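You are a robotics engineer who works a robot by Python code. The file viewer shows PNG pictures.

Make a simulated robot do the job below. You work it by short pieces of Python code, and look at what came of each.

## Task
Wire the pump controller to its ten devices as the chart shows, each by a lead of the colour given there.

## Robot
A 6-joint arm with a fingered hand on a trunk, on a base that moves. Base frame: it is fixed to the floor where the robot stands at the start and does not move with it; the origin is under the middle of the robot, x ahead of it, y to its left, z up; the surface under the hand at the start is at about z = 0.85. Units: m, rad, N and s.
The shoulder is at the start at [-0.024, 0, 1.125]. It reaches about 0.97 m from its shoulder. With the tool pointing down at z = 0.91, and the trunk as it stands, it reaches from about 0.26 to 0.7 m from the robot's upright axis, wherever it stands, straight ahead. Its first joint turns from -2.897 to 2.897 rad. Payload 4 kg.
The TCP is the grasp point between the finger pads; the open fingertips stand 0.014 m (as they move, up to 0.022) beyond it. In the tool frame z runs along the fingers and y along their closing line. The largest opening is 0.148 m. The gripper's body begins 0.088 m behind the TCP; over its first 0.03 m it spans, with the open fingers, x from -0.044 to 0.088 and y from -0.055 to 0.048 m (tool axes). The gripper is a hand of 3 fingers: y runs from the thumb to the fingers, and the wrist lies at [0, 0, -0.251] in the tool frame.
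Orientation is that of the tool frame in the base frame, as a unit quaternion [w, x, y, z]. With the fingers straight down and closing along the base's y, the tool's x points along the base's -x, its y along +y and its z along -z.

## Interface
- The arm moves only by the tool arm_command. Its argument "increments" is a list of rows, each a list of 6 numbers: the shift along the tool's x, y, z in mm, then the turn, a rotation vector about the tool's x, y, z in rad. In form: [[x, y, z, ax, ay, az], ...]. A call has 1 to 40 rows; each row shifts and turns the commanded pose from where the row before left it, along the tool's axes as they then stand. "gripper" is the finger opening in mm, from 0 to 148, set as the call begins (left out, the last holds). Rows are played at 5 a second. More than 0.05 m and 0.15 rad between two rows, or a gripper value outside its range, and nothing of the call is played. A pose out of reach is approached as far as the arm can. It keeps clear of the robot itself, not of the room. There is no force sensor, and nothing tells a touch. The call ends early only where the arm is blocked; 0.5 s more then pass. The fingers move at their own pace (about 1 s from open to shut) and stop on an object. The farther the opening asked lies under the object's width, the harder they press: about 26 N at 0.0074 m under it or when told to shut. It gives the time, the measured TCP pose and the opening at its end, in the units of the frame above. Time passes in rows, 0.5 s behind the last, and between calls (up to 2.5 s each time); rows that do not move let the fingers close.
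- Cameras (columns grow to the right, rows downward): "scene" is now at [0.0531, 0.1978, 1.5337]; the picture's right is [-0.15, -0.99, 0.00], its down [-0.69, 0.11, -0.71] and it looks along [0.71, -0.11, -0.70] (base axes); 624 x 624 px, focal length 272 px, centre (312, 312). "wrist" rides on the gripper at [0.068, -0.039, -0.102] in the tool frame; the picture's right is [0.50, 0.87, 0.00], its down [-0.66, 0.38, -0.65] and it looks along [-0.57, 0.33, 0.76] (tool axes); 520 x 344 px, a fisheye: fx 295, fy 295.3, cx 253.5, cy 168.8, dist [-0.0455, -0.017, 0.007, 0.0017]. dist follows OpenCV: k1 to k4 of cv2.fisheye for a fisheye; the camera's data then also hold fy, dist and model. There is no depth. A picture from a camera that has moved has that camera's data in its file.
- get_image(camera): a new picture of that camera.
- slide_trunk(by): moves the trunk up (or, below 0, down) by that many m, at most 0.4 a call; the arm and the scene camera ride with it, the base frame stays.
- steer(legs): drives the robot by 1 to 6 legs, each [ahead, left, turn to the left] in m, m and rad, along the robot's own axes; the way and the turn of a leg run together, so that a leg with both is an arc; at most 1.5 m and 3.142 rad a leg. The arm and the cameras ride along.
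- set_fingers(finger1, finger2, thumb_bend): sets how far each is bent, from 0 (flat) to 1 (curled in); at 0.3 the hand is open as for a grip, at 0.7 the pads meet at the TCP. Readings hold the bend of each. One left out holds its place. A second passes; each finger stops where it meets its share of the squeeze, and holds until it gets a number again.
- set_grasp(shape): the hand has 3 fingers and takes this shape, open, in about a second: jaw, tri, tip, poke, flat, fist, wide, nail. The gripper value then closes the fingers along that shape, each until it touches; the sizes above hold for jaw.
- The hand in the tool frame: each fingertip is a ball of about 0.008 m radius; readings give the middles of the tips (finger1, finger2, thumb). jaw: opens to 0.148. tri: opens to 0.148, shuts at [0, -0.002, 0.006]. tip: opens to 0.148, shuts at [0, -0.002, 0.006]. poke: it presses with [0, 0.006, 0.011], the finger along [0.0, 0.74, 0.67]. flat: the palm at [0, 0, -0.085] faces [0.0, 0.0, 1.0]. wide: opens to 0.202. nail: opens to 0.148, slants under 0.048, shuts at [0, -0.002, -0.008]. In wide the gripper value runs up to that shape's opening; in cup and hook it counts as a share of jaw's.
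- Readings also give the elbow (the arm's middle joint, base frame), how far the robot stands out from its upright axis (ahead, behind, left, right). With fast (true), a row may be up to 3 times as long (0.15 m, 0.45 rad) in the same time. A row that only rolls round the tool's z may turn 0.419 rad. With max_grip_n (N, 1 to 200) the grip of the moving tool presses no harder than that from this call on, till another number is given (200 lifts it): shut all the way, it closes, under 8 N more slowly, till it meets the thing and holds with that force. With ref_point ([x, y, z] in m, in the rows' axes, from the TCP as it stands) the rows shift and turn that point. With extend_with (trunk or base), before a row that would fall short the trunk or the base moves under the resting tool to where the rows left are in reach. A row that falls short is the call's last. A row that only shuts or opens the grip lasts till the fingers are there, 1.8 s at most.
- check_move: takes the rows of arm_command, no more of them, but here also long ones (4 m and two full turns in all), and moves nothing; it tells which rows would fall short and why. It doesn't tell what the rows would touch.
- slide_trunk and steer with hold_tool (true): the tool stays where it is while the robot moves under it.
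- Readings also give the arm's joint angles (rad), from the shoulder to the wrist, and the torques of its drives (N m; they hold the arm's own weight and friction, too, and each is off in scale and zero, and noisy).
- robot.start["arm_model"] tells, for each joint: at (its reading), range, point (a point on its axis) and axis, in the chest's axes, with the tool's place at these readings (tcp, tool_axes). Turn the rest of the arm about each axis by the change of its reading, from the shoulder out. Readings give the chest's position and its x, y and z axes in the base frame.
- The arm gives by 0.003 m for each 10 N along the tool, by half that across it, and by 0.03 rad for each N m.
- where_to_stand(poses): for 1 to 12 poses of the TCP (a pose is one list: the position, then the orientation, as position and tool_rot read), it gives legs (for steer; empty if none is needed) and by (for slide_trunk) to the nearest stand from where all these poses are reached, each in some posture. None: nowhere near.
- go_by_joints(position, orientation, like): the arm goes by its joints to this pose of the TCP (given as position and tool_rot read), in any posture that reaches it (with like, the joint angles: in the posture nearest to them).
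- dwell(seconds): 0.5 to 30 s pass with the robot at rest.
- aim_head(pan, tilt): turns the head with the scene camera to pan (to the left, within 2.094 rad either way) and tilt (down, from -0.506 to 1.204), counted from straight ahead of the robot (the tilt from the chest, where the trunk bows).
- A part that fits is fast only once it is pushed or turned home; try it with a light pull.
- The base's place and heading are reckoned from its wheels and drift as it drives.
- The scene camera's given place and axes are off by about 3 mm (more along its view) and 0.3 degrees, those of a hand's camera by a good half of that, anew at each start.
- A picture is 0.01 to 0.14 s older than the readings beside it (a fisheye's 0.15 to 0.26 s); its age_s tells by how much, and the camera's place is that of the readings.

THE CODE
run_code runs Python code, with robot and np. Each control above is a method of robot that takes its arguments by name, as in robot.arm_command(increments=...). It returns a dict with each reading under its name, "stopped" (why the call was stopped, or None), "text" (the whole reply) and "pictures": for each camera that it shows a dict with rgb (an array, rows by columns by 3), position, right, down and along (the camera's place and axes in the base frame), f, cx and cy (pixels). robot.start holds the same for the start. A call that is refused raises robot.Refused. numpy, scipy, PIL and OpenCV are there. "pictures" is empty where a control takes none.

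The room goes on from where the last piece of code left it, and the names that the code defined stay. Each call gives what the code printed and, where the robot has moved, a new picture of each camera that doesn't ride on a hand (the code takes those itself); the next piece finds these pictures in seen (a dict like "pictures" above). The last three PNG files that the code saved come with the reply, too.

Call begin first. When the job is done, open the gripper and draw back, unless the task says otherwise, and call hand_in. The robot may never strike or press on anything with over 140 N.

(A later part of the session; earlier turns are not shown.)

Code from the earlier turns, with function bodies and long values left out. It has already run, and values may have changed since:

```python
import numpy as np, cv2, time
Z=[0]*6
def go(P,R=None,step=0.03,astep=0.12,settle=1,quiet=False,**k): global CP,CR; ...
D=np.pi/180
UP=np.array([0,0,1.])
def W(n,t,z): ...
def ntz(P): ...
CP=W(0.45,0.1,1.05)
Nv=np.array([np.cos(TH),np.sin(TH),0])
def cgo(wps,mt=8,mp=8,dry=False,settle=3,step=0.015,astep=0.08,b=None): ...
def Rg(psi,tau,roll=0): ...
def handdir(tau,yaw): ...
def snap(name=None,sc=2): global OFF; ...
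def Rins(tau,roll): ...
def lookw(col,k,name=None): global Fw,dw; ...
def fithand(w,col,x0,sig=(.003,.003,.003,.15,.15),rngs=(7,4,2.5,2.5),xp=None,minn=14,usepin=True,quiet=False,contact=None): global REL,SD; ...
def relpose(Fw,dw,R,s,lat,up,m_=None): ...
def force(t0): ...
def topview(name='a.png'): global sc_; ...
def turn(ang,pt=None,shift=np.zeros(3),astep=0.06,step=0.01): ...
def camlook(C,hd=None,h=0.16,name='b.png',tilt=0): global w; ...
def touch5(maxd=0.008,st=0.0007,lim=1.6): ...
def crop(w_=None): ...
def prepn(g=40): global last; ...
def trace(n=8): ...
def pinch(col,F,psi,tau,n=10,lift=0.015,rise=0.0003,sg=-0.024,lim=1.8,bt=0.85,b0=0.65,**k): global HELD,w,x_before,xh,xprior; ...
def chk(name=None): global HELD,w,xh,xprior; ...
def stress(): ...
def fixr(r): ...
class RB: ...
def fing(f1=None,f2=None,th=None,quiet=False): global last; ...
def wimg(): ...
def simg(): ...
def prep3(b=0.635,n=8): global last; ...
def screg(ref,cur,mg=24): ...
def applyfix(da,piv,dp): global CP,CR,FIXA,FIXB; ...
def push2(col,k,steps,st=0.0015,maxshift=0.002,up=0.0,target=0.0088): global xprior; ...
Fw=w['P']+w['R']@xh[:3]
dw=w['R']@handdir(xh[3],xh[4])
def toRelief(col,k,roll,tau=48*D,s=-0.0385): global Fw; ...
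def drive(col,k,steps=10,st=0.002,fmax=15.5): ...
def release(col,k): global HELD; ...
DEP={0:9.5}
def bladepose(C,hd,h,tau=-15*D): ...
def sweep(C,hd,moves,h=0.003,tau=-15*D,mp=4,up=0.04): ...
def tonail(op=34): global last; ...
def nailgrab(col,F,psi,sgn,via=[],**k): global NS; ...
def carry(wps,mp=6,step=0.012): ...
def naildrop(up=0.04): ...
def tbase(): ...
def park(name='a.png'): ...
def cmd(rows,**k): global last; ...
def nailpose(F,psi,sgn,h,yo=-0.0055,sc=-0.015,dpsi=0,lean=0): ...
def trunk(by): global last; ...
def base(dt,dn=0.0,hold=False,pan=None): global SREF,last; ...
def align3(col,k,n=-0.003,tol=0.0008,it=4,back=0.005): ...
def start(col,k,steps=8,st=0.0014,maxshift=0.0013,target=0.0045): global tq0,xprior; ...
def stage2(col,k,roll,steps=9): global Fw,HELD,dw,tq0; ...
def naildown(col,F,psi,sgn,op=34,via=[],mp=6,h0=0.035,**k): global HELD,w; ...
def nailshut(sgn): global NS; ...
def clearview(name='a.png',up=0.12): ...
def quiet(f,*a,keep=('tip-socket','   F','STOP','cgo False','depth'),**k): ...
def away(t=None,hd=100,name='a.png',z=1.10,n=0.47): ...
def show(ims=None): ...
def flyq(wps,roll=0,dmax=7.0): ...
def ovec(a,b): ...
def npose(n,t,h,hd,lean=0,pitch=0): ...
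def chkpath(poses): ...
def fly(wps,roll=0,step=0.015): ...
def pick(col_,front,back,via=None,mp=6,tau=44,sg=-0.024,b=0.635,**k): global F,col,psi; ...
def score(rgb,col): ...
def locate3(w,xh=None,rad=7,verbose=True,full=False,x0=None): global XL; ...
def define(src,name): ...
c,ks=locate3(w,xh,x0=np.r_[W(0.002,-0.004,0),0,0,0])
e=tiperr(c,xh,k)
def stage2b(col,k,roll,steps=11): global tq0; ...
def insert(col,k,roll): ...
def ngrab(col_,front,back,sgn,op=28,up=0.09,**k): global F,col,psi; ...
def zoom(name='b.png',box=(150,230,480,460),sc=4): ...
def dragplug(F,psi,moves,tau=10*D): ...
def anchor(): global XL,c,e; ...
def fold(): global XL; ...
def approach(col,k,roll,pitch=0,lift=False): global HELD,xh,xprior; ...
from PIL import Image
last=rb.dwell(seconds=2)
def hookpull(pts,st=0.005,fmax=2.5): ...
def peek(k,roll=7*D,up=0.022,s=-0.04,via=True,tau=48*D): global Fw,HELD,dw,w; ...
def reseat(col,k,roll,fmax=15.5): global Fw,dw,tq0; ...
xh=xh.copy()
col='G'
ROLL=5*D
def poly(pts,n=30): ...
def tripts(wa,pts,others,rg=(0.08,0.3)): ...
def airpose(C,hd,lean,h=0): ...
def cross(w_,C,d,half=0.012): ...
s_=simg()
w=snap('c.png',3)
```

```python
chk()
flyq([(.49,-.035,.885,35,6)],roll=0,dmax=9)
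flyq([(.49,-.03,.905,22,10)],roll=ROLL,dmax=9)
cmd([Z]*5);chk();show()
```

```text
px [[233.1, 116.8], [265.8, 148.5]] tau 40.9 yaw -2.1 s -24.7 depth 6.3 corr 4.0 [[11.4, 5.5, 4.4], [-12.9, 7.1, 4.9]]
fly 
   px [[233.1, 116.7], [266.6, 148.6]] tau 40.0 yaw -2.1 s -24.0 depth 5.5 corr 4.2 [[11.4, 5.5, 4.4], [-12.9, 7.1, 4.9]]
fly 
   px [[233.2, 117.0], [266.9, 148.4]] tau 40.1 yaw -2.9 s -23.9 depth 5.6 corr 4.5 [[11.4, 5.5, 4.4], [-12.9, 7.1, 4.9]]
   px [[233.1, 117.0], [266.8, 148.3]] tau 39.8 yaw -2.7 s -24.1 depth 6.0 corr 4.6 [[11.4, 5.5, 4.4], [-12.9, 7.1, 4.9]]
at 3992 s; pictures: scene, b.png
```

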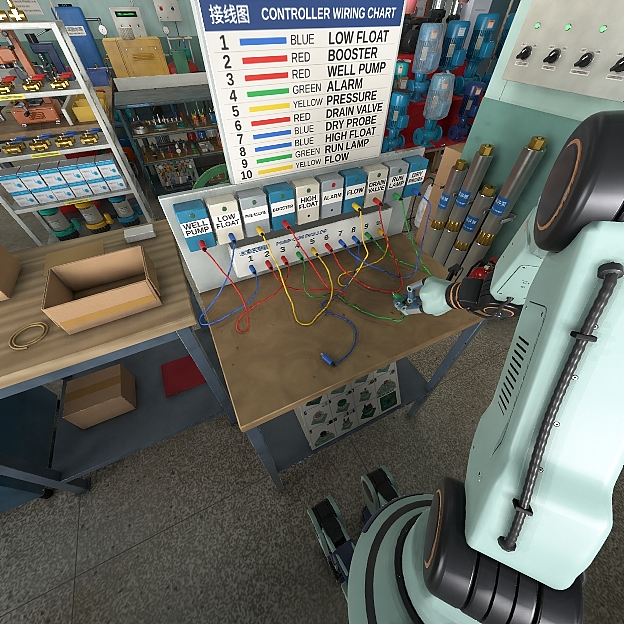

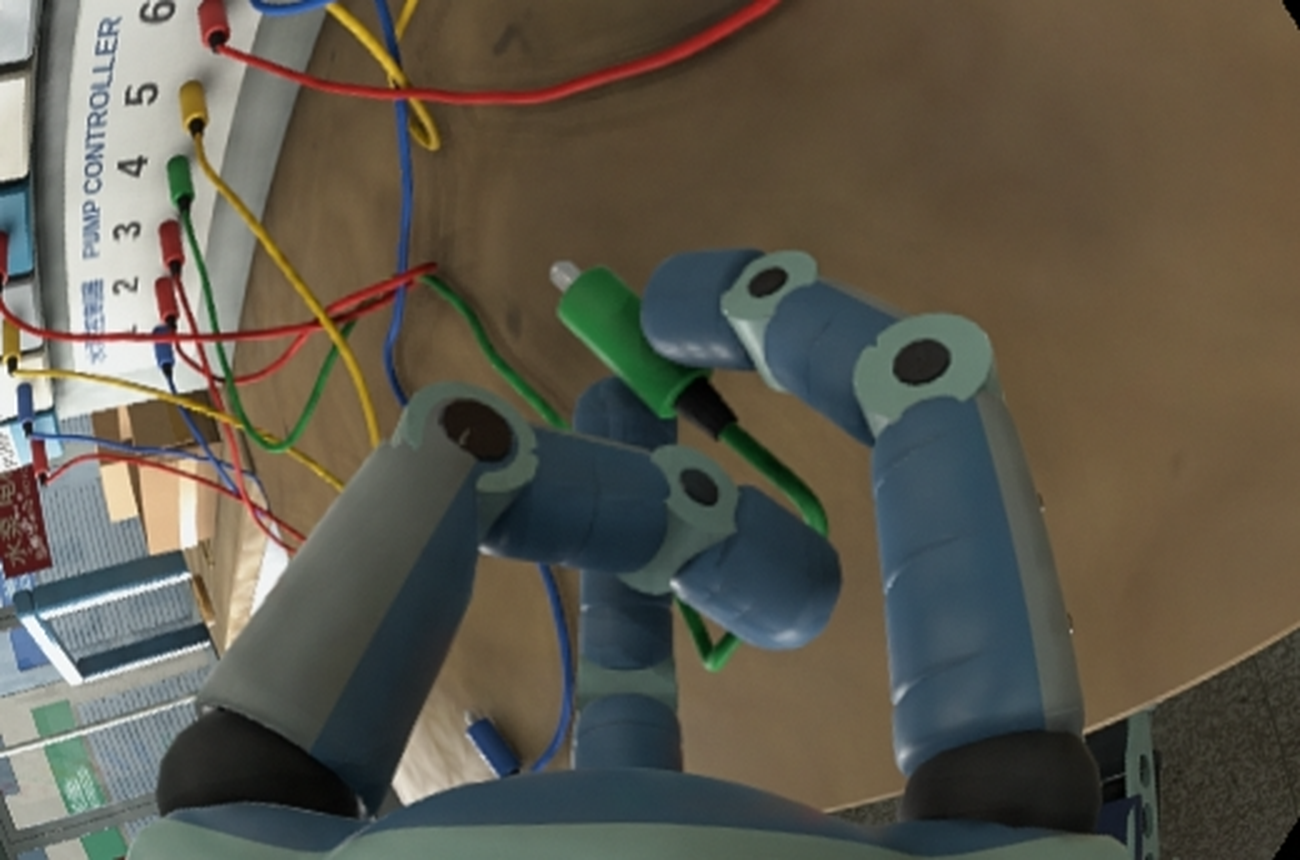

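```python
k=15
flyq([(.495,-.02,.96,14,13)],roll=ROLL,dmax=7.3)
flyq([(.52,.0,1.02,11,15),(.58,.025,1.07,11,12)],roll=ROLL,dmax=7.3)
flyq([(.685,.04,1.05,11.5,3)],roll=ROLL,dmax=7.5)
show(quiet(approach,col,k,ROLL))
```

```text
fly 
   px [[233.3, 117.1], [266.8, 148.5]] tau 40.9 yaw -3.2 s -23.9 depth 5.2 corr 4.4 [[11.4, 5.5, 4.4], [-12.9, 7.1, 4.9]]
fly 
   px [[233.4, 117.4], [267.0, 148.5]] tau 41.6 yaw -4.0 s -23.6 depth 4.6 corr 4.4 [[11.4, 5.5, 4.4], [-12.9, 7.1, 4.9]]
fly 
   px [[234.5, 117.4], [267.3, 148.8]] tau 42.9 yaw -3.6 s -23.6 depth 4.8 corr 4.3 [[11.4, 5.5, 4.4], [-12.9, 7.1, 4.9]]
approach 
[-28.6   1.6   1.7] axis yaw 0.1 pitch 1.8 | [-24.5, -13.0, 6.8 tau 41.2 yaw -4.1
[-14.6   0.2   1.7] axis yaw -0.1 pitch -0.6 | [-24.0, -12.4, 5.5 tau 41.6 yaw -3.9
at 4001 s; pictures: scene, a.png, b.png
```

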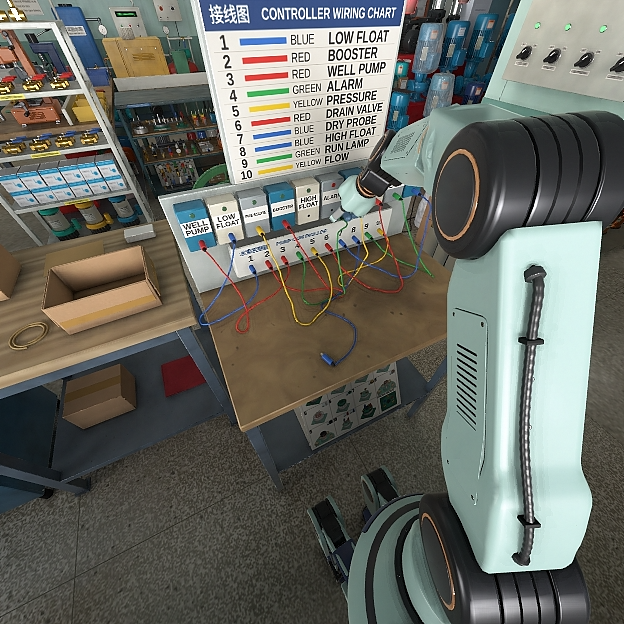

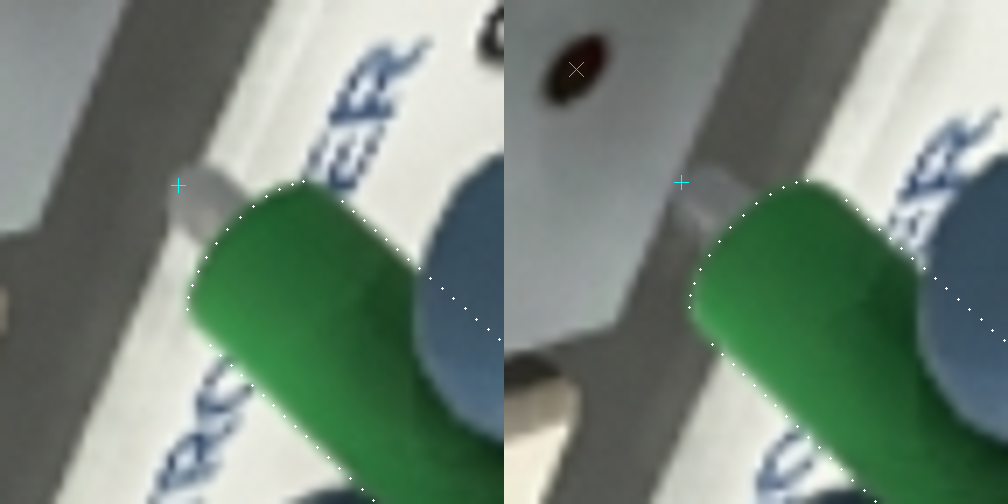

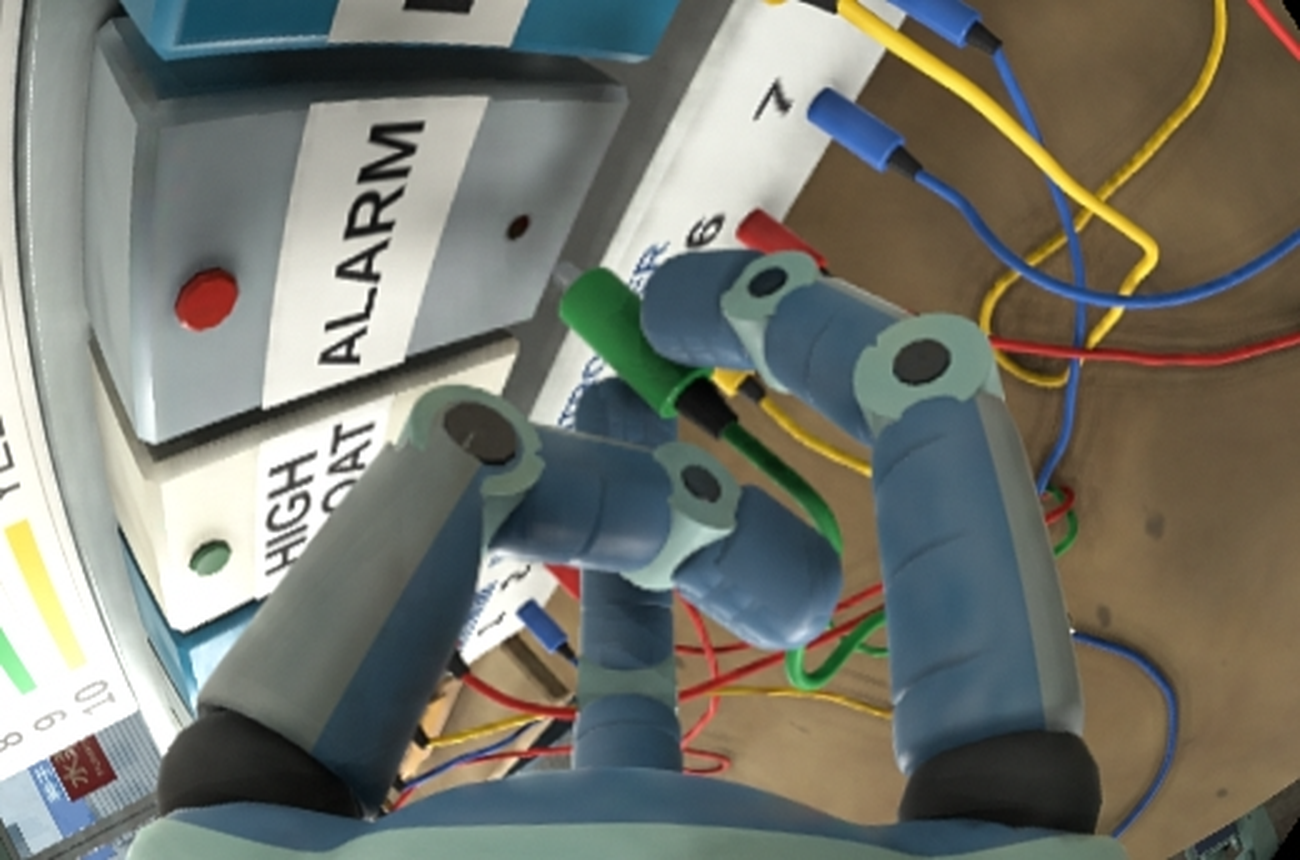

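```python
quiet(align3,col,k)
if np.linalg.norm(e[1:])>0.0012: show();raise RuntimeError('not aligned')
quiet(start,col,k,steps=12,target=0.0042,maxshift=0.002)
```

```text
align3 
[-2.5  0.1 -0.5] axis yaw 0.1 pitch -0.2 | [-24.3, -12.7, 6.2 tau 41.2 yaw -4.2
start 
[-1.2 -0.1 -0.4] axis yaw 0.4 pitch -1.2 | [-24.0, -12.3, 5.4 tau 42.2 yaw -4.3   F [-0.2  0.3  0.3] s -23.5
[-0.6 -0.7  1.1] axis yaw 1.1 pitch 1.2 | [-23.7, -11.9, 4.8 tau 39.9 yaw -5.2   F [0.2 0.1 0.4] s -23.1
[ 0.4 -0.6  1.1] axis yaw 0.3 pitch 1.8 | [-23.3, -12.1, 5.2 tau 39.3 yaw -4.6   F [1.2 0.2 0.2] s -22.8
[ 1.1 -0.8  1.3] axis yaw -0.1 pitch 1.3 | [-22.5, -12.1, 5.3 tau 39.7 yaw -4.0   F [ 2.7  0.5 -0.3] s -22.2
[ 1.6 -0.6  1.2] axis yaw 0.2 pitch 1.1 | [-22.4, -12.5, 4.2 tau 39.9 yaw -4.2   F [3.1 0.3 0.1] s -22.8
[ 2.  -0.8  1.2] axis yaw 0.4 pitch 0.1 | [-22.1, -12.5, 4.4 tau 40.9 yaw -4.4   F [4.3 0.4 0.2] s -22.4
[ 2.9 -0.8  1.3] axis yaw -0.4 pitch 1.1 | [-21.5, -12.9, 5.6 tau 39.9 yaw -3.6   F [ 4.8  0.1 -0.2] s -22.2
[ 2.7 -1.   1.5] axis yaw 0.2 pitch -0.5 | [-20.8, -12.1, 4.6 tau 41.5 yaw -4.1   F [ 6.6  0.4 -0.6] s -21.4
[ 3.4 -1.   1.4] axis yaw -1.5 pitch 3.4 | [-19.2, -12.6, 6.0 tau 37.4 yaw -2.8   F [5.  0.4 0.2] s -19.7
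at 4009 s; pictures: scene, a.png, b.png
```

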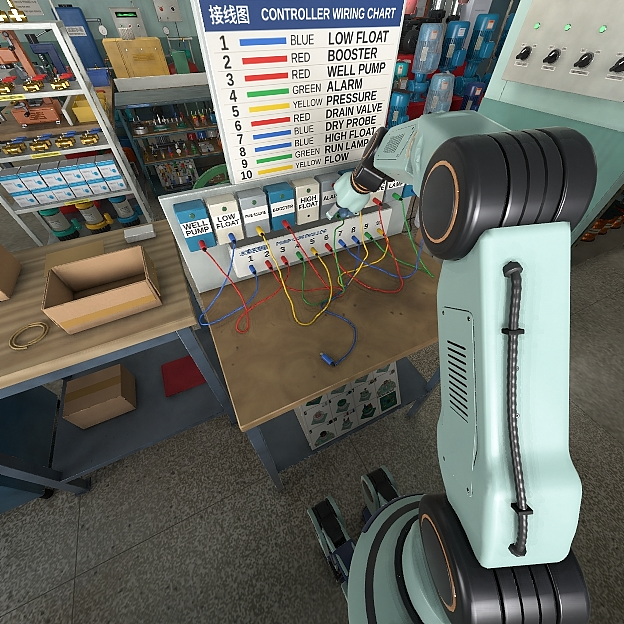

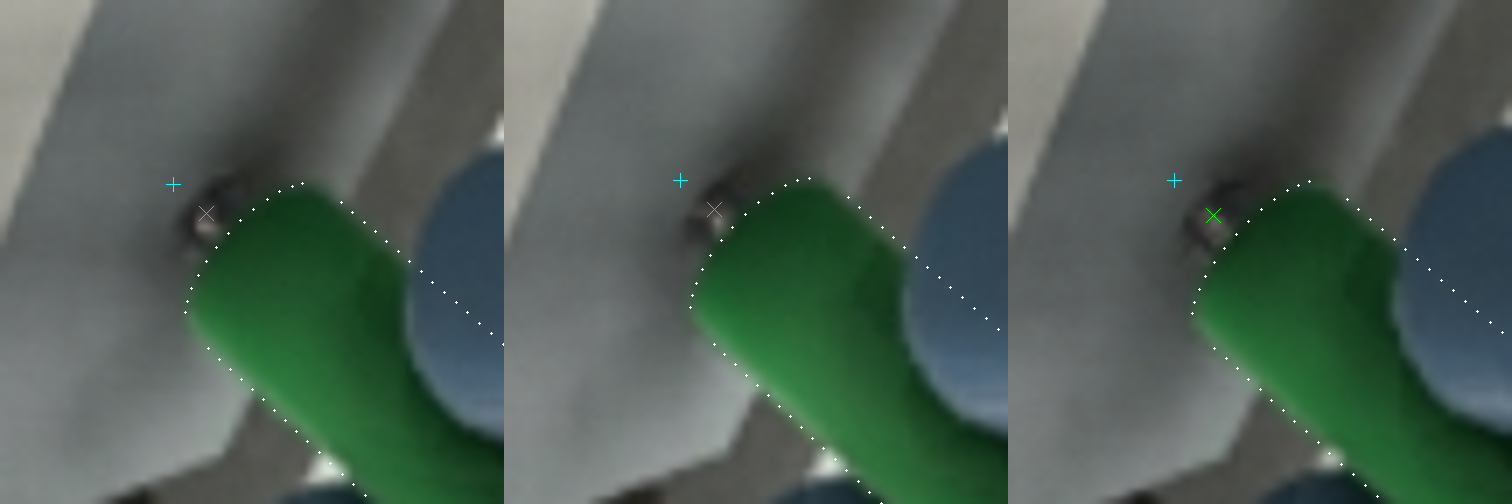

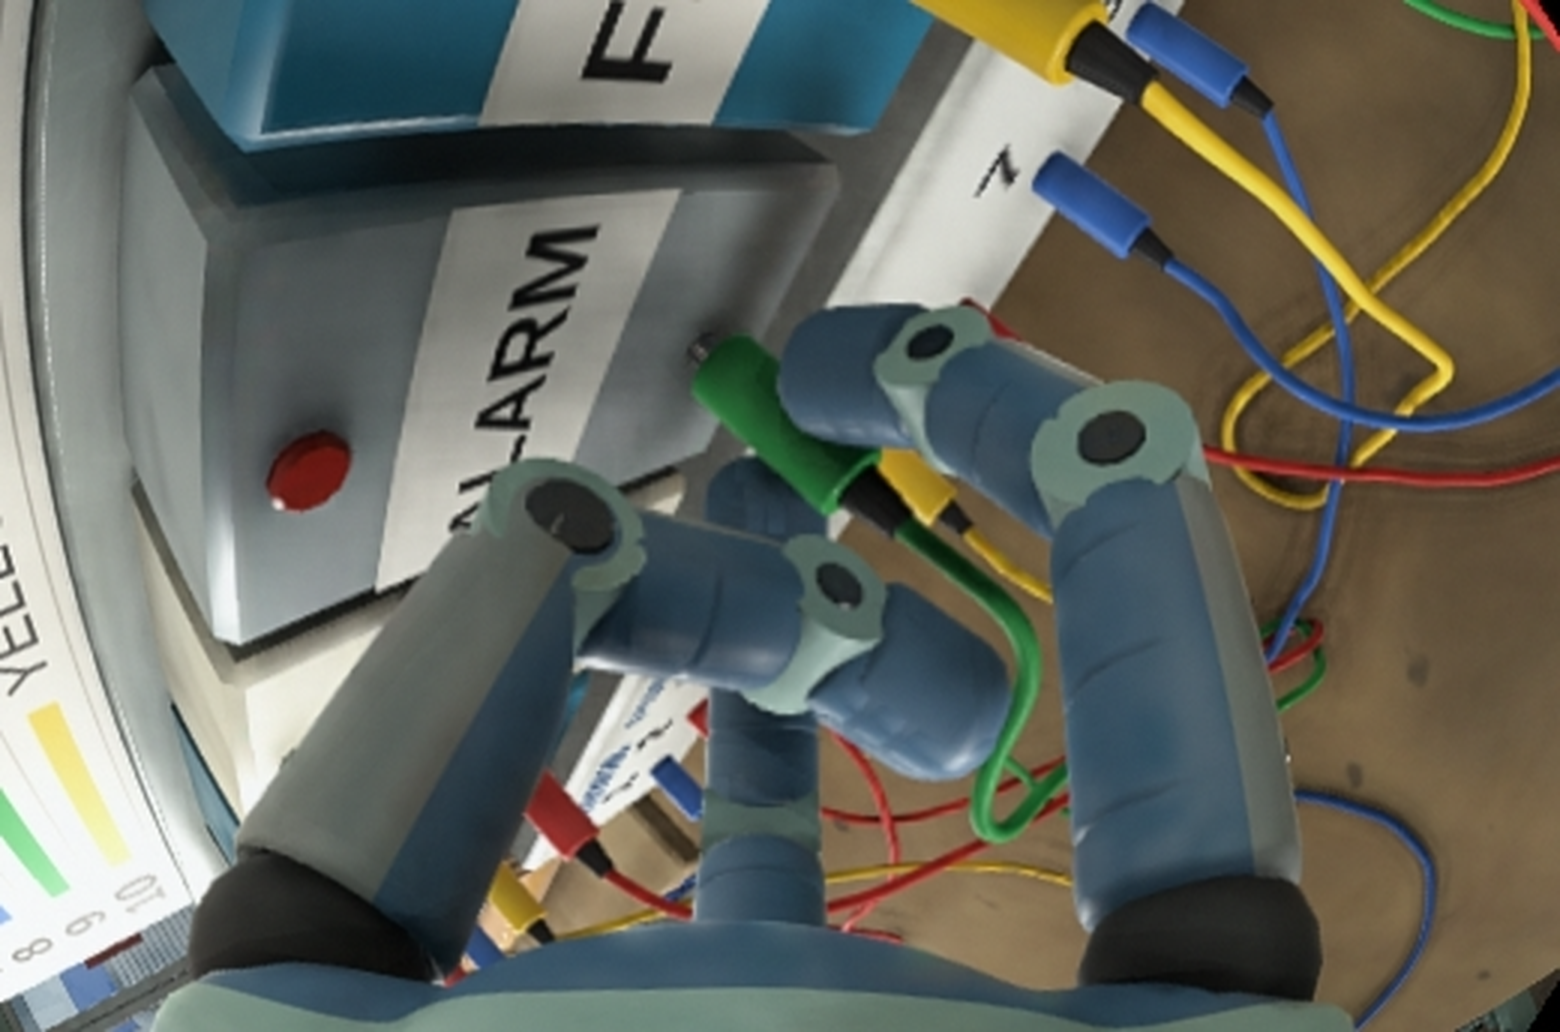

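```python
def prel(): print('      REL',np.round(REL[:2]*1000,1).tolist(),'mid',np.round(REL[:2].mean(0)*1000,1))
def toRelief2(col,k,roll,tau=48*D,s=-0.040,up=0.001,n=3):
    R=Rins(tau,roll);ims=[]
    for i in range(n):
        Ft=Fw-0.7*W(0,e[1],e[2]);P=relpose(Ft,dw,R,s,0,up)+(CP-w['P'])
        if i and np.linalg.norm(P-CP)<0.0012: break
        go(P,R,step=0.004,astep=0.04,settle=2,quiet=True);ims.append(quiet(lookw,col,k));prel()
    return ims
Fw=w['P']+w['R']@xh[:3];dw=w['R']@handdir(xh[3],xh[4]);cmd([Z],max_grip_n=16);fing(0.615,0.615,None);HELD=None
go(CP-0.008*Nv,step=0.004,settle=2,quiet=True);quiet(lookw,col,k);prel()
ims=toRelief2(col,k,ROLL);show(ims[-2:])
```

```text
bend [0.61, 0.61, 1.0] [[21.9, 12.2, 5.5], [-21.9, 13.0, 6.4], [0.4, 28.4, -37.4]] 
lookw 
[ 3.5 -0.5  1.1] axis yaw -0.3 pitch 3.4 | [-29.7, -21.6, 1.9 tau 37.7 yaw -3.9
      REL [[-29.7, -21.6, 1.9], [-26.8, 22.1, 0.7]] mid [-28.2   0.2   1.3]
lookw 
[ 4.2  0.1 -0.1] axis yaw -0.1 pitch 2.3 | [-43.9, -21.9, -2.4 tau 45.7 yaw -0.0
      REL [[-43.9, -21.9, -2.4], [-43.8, 21.9, -3.6]] mid [-43.8   0.   -3. ]
at 4013 s; pictures: scene, a.png, b.png
```

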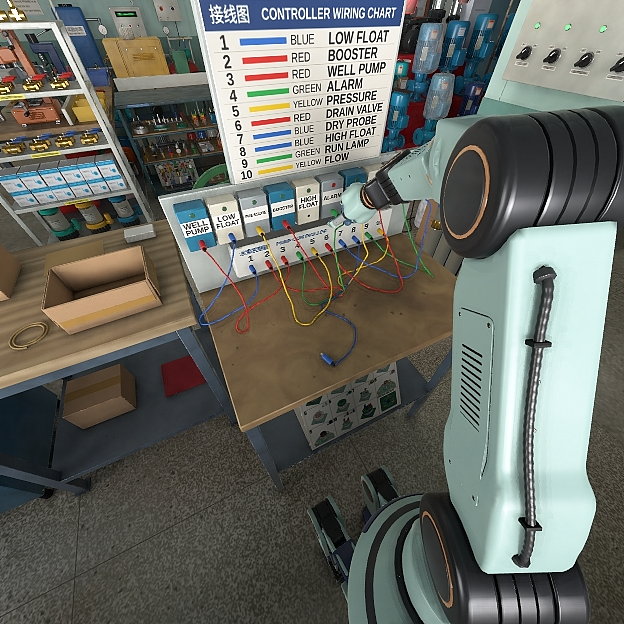

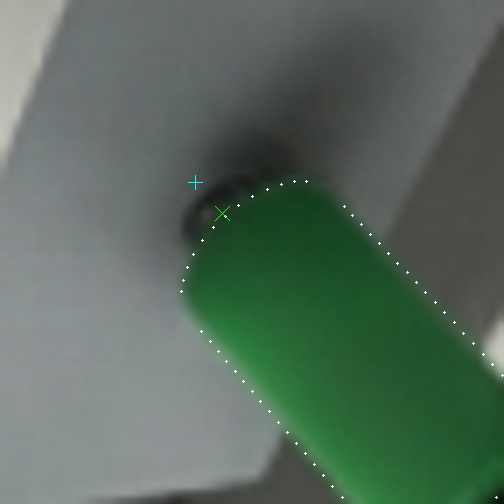

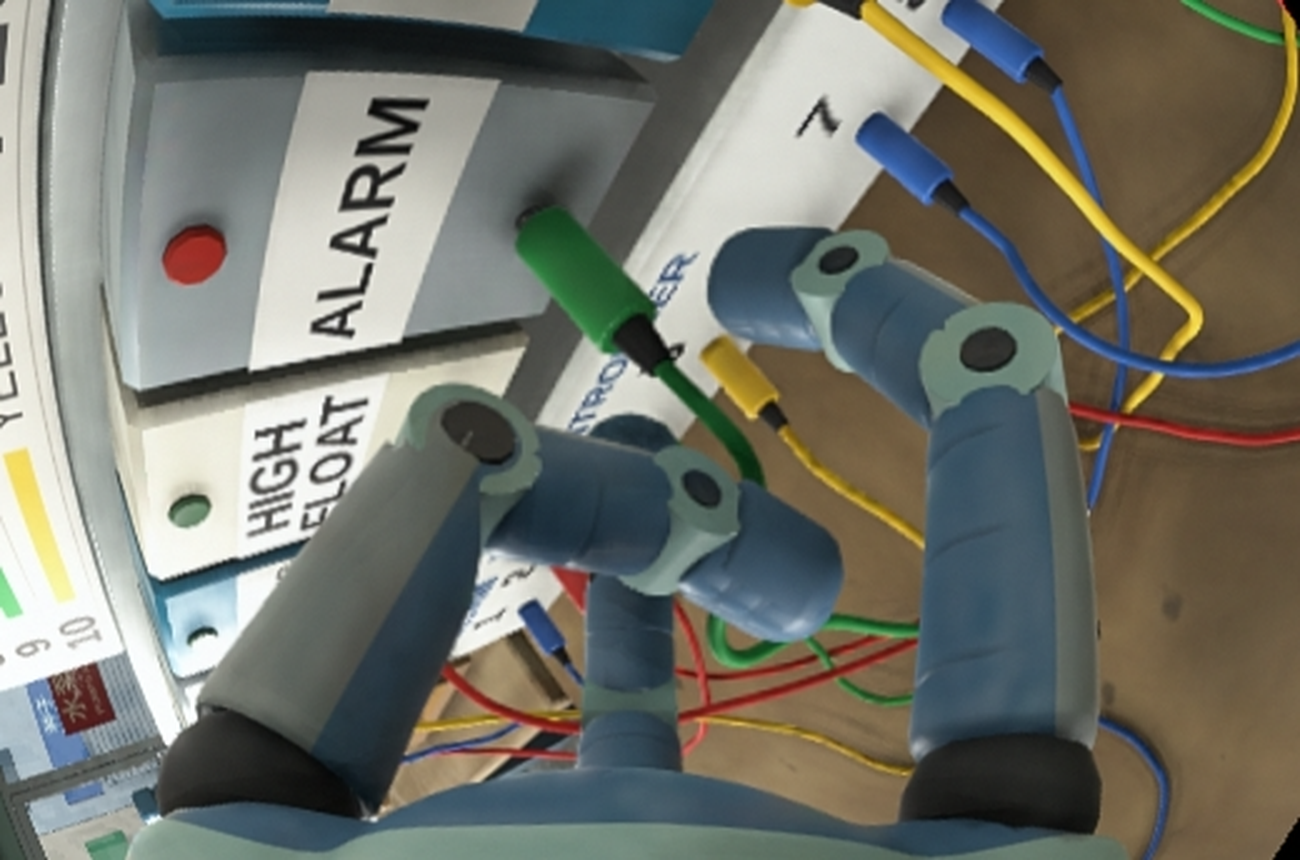

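```python
tq0=np.array(last['joint torques']);cmd([Z],max_grip_n=16)
fing(0.66,0.66,None);cmd([Z]*2);i1=quiet(lookw,col,k);prel();show([i1])
```

```text
bend [0.66, 0.66, 1.0] [[13.4, 8.3, 6.7], [-12.3, 7.9, 6.2], [0.4, 28.4, -37.4]] 
lookw 
[ 4.3  0.2 -0.2] axis yaw -0.2 pitch 2.5 | [-40.3, -13.6, -0.3 tau 45.6 yaw 0.0
      REL [[-40.3, -13.6, -0.3], [-40.4, 12.1, 0.3]] mid [-40.4  -0.7   0. ]
at 4015 s; pictures: scene, a.png, b.png
```

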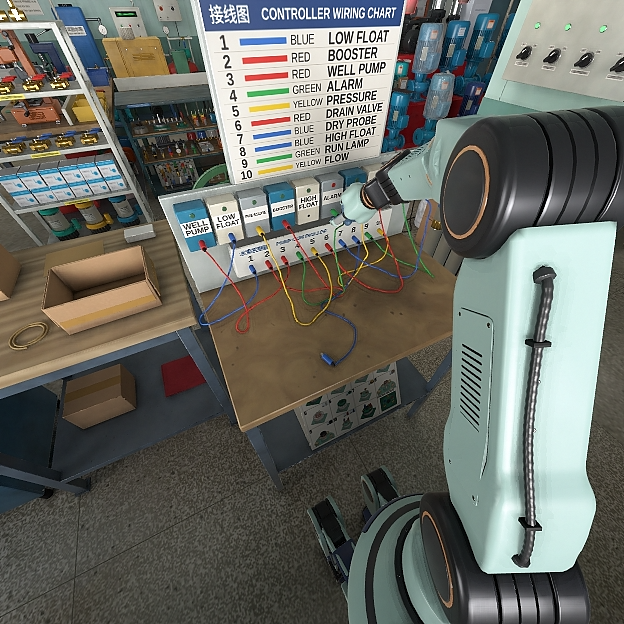

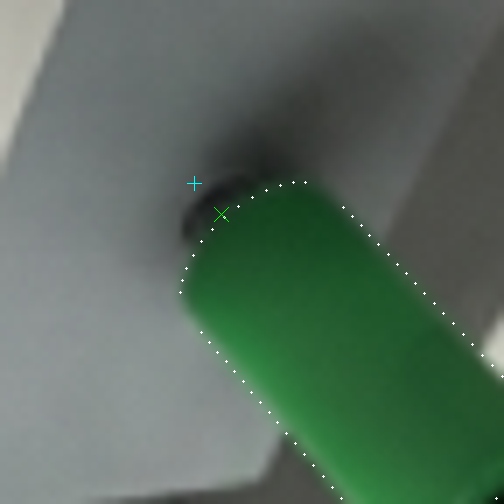

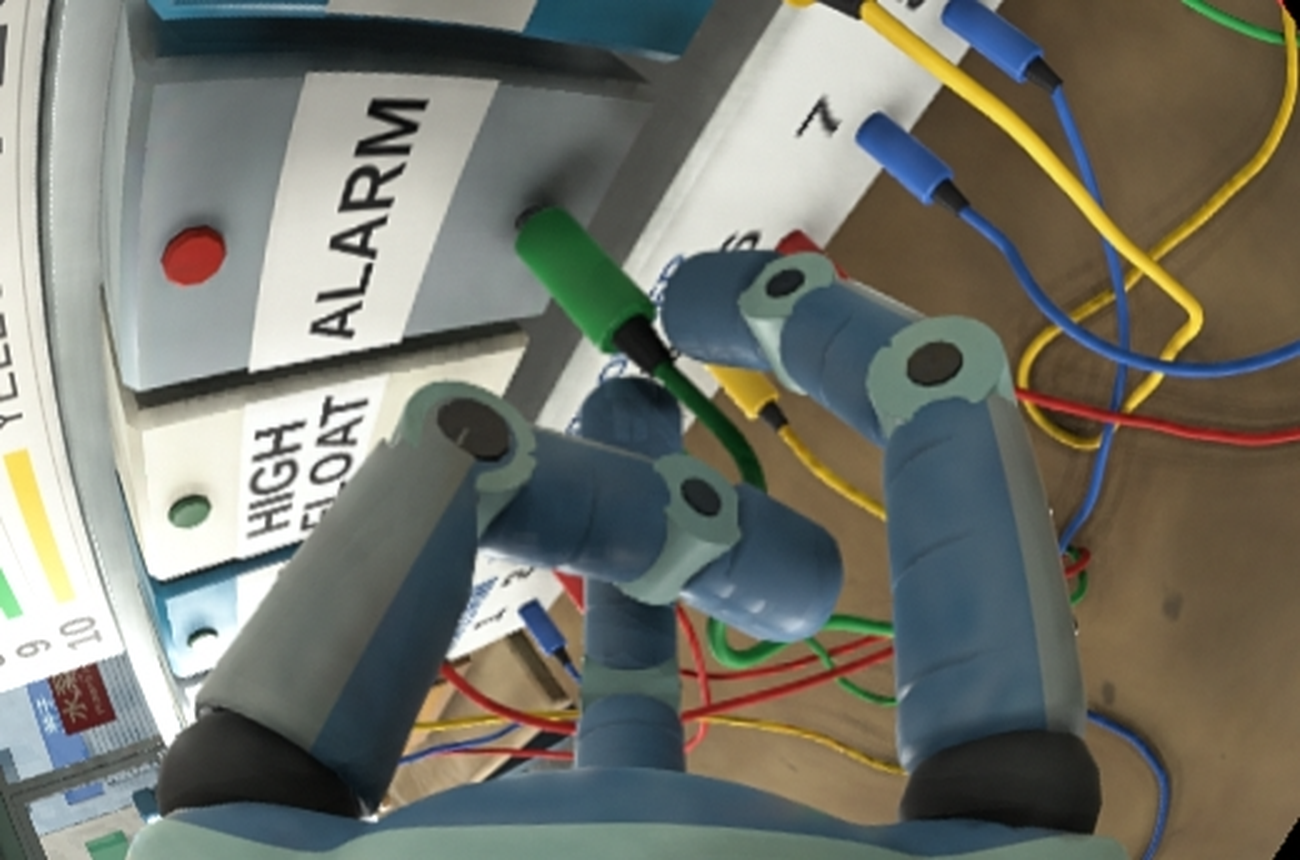

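```python
def drive2(col,k,steps=12,st=0.0017,fmax=15.5):
    ims=[]
    for i in range(steps):
        d=ntz(c['R']@handdir(xh[3],xh[4]));tilt=np.linalg.norm(d[1:])/D
        corr=np.clip(0.036*d[1:]*0.5,-0.0012,0.0012)*(e[0]<0.007)
        adv=st if (tilt<5 or e[0]>0.007) else 0
        go(CP+W(adv,corr[0],corr[1]),step=0.001,settle=1,quiet=True);ims.append(quiet(lookw,col,k));f=force(tq0);print('   F',f,'mid',np.round(REL[:2].mean(0)*1000,1))
        if f[0]>fmax or REL[:2,0].mean()>-0.030 or (abs(REL[:2,2].mean())>0.0055 and e[0]<0.007) or abs(REL[:2,2].mean())>0.008: break
    show(ims[-3:])
fing(0.70,0.70,None);cmd([Z]*2);quiet(lookw,col,k);prel()
drive2(col,k)
```

```text
bend [0.69, 0.68, 1.0] [[9.4, 3.8, 7.1], [-9.2, 4.0, 6.9], [0.1, 28.7, -39.6]] 
lookw 
[ 5.   0.6 -0.8] axis yaw -2.0 pitch 0.3 | [-38.7, -11.6, 1.9 tau 47.5 yaw 2.0
      REL [[-38.7, -11.6, 1.9], [-39.7, 7.0, 1.8]] mid [-39.2  -2.3   1.8]
lookw 
[ 5.3  0.8 -1. ] axis yaw -1.1 pitch 0.1 | [-39.1, -11.8, 2.2 tau 47.8 yaw 1.1
   F [ 4.2 -0.6 -0. ] mid [-39.4  -2.5   2.2]
lookw 
[ 5.4  0.9 -1. ] axis yaw 0.6 pitch -0.1 | [-38.6, -11.3, 2.3 tau 48.1 yaw -0.7
   F [ 7.3 -0.2 -0. ] mid [-38.7  -2.    2.3]
lookw 
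[ 5.5  0.6 -0.6] axis yaw -1.0 pitch 0.4 | [-37.0, -11.7, 2.8 tau 47.5 yaw 1.0
   F [ 6.9 -0.1  0.8] mid [-36.9  -2.4   2.5]
lookw 
[ 5.   0.3 -0.2] axis yaw -0.2 pitch -3.1 | [-35.7, -10.1, -1.0 tau 51.0 yaw 0.5
   F [ 8.7 -0.7  0.5] mid [-35.8  -1.7  -0.8]
lookw 
[ 4.7 -0.2  0.5] axis yaw 2.8 pitch -0.1 | [-35.0, -8.4, -2.6 tau 48.4 yaw -2.7
   F [8.2 0.4 0.8] mid [-35.3  -0.1  -2.2]
lookw 
[5.4 0.2 0.1] axis yaw 0.3 pitch 1.1 | [-36.1, -10.6, -0.7 tau 46.7 yaw -0.3
   F [11.8  0.4  0.8] mid [-36.2  -1.2  -0.9]
lookw 
[ 7.1  0.3 -0.1] axis yaw -0.5 pitch 1.9 | [-35.9, -10.8, -0.2 tau 46.0 yaw 0.5
   F [10.5  0.1  0.6] mid [-36.1  -1.4  -0.4]
lookw 
[ 8.6 -0.1  0.3] axis yaw -0.3 pitch 1.1 | [-35.3, -10.3, -1.4 tau 46.8 yaw 0.2
   F [10.3  0.2  1.2] mid [-35.5  -0.9  -1.5]
lookw 
[ 9.8  0.7 -0.5] axis yaw -0.6 pitch 1.0 | [-35.6, -11.0, -0.1 tau 46.8 yaw 0.5
   F [12.1  0.6  0.4] mid [-35.8  -1.6  -0.3]
lookw 
[ 9.3  0.3 -0.1] axis yaw -0.3 pitch 0.8 | [-34.6, -10.2, -1.1 tau 47.0 yaw 0.3
   F [15.6 -0.3  0.1] mid [-34.9  -0.7  -1. ]
at 4025 s; pictures: scene, a.png, b.png
```

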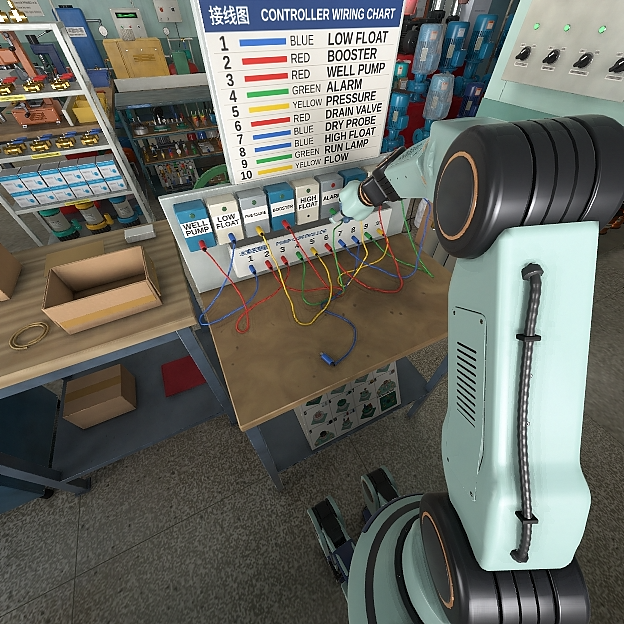

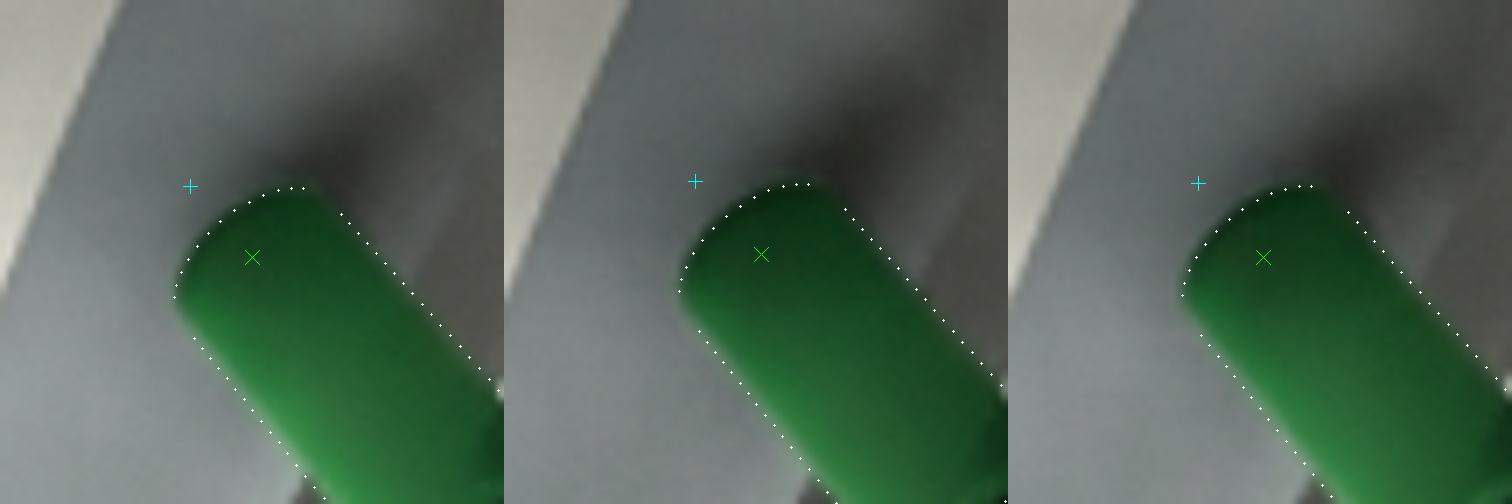

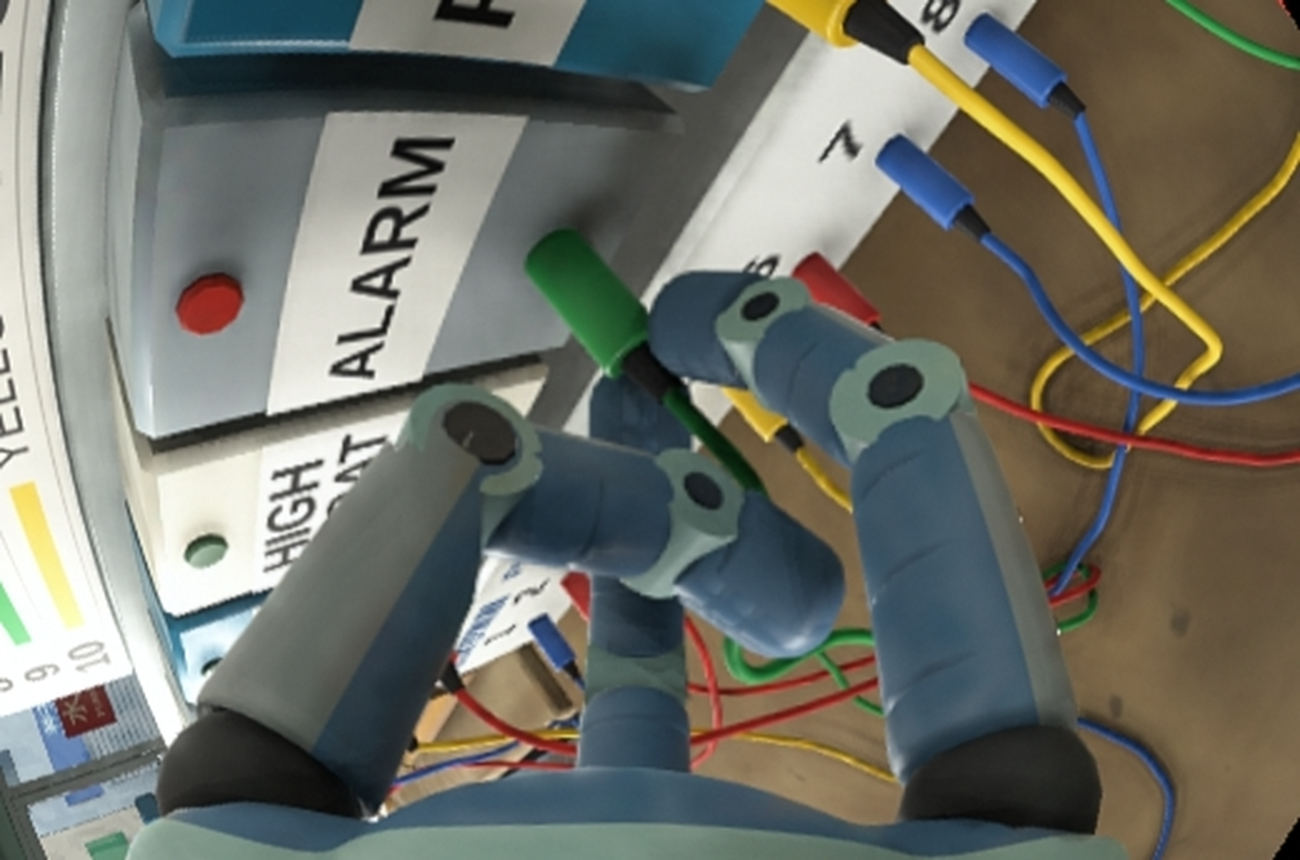

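```python
im=quiet(release,col,k);DEP[k]=round((e[0]+1.2*e[2])*1000,1);show([im]);print({a:float(b) for a,b in DEP.items()})
away(-0.1,hd=90,name='c.png',z=1.14)
```

```text
release 
[ 9.3  0.2 -0.1] axis yaw -0.3 pitch 0.1 | [-39.5, -22.1, -4.8 tau 48.0 yaw 0.3
{0: 9.5, 1: 9.1, 11: 9.5, 3: 8.7, 2: 9.1, 10: 10.9, 4: 9.1, 13: 8.8, 12: 9.2, 7: 9.0, 5: 8.9, 6: 9.1, 8: 8.8, 9: 9.1, 16: 9.6, 18: 9.3, 19: 9.3, 17: 9.1, 15: 9.1}
cgo True 16 rows dip 0 err 0.0000 jump 0.10 table 233.7 tip panel 38.5 tip-plug15 j6 0.59..1.88 qend [0.84 0.58 0.   0.75 0.44 1.88 1.03]
at ntz [ 0.467  -0.0983  1.1401] err [-3.2  1.1  0.1] [-1.4  1.9 -3.3] j [0.836, 0.567, 0.0, 0.778, 0.431, 1.866, 1.023]
at 4033 s; pictures: scene, a.png, b.png, c.png
```

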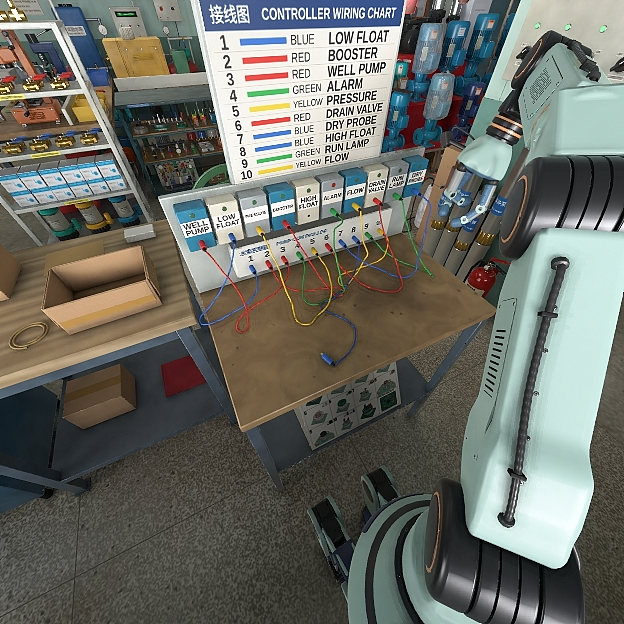

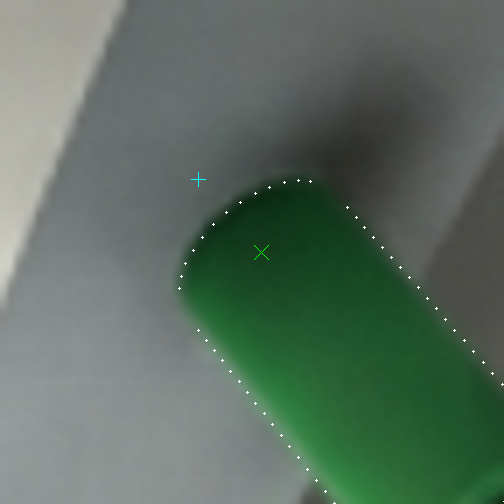

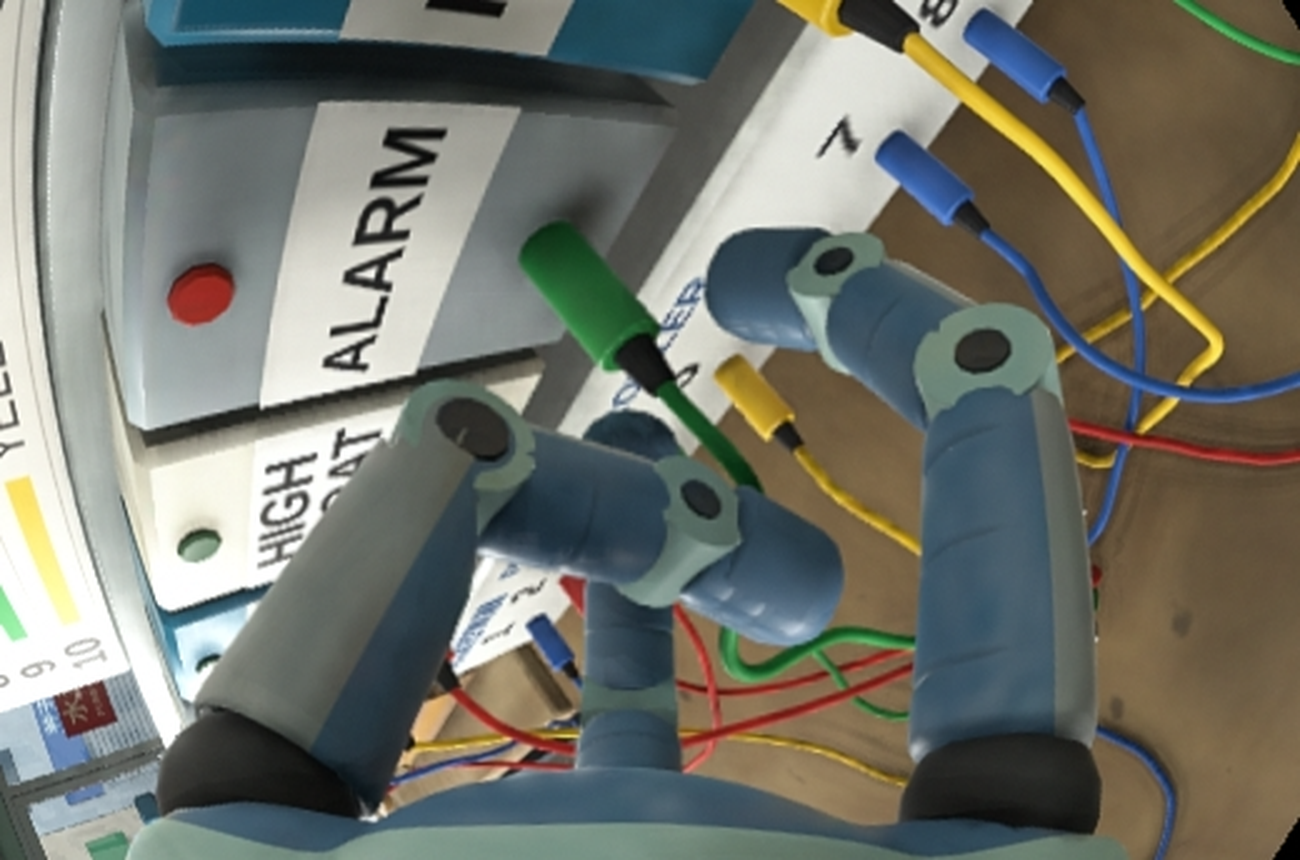

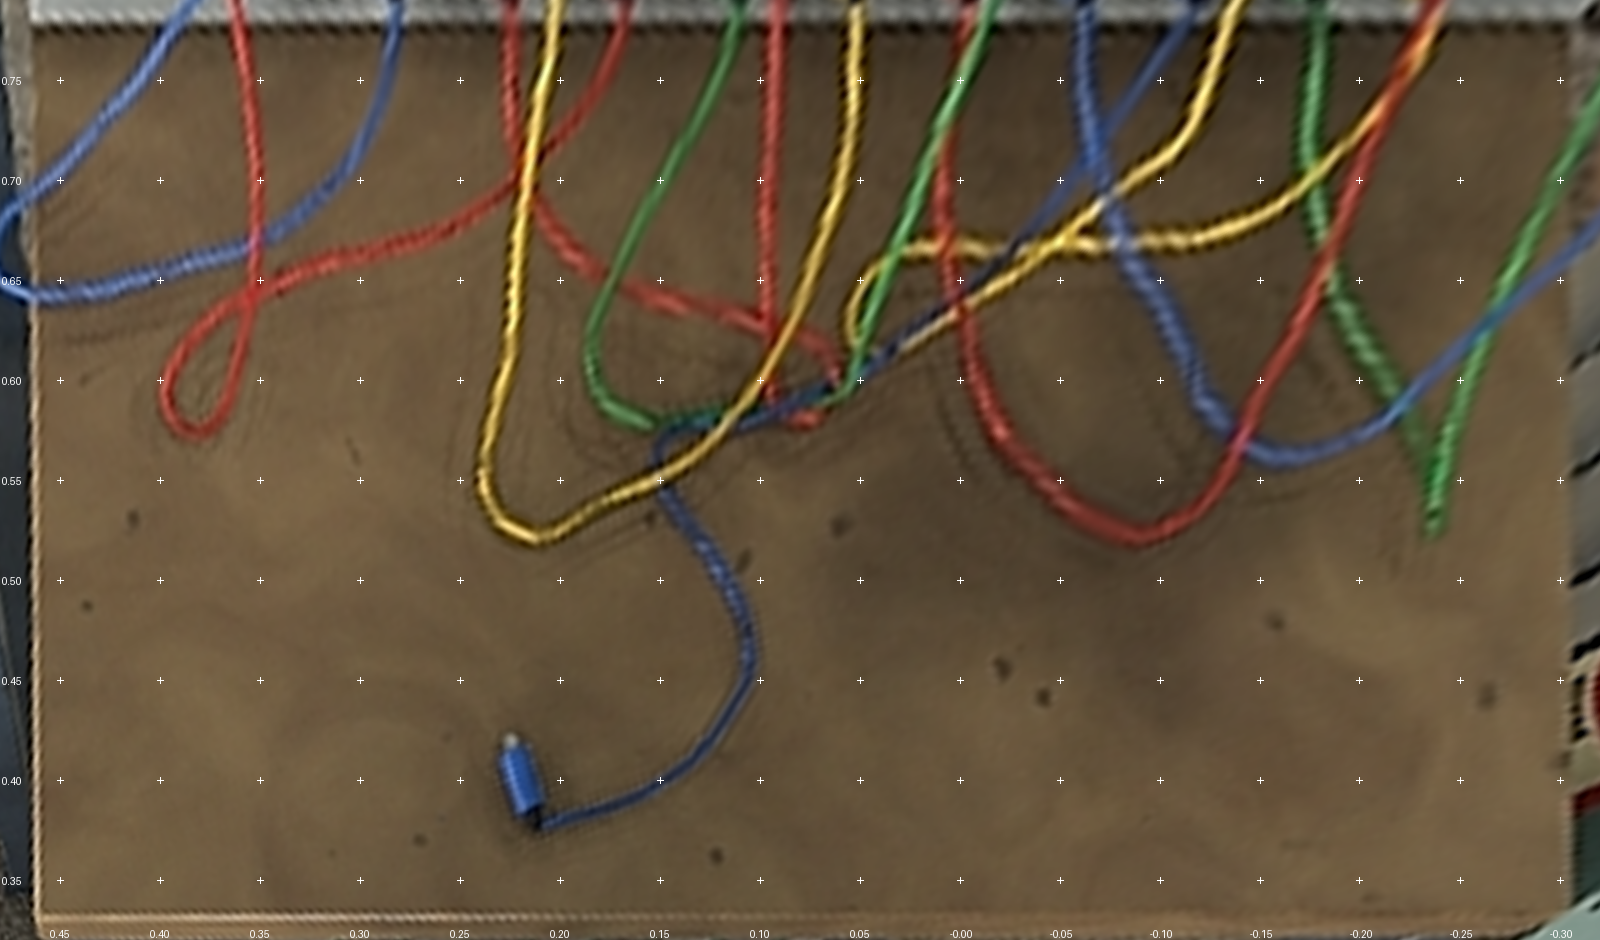

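```python
print(tbase())
```

```text
0.2337460711566439
at 4033 s; pictures: none, as the robot has not moved
```

```python
base(0.165)
topview('a.png')
```

```text
[-0.0291, 0.3998, 0.175] [] None
resync [0.4458 0.1536 1.1399] [ 0.9 -1.3 -0.4]
screg 97 panel 70 x [-0.8  1.2 -0.6 -0.3 -0.1 -0.8] res med 0.15
tbase 0.396 nbase -0.023
at 4036 s; pictures: scene, a.png
```

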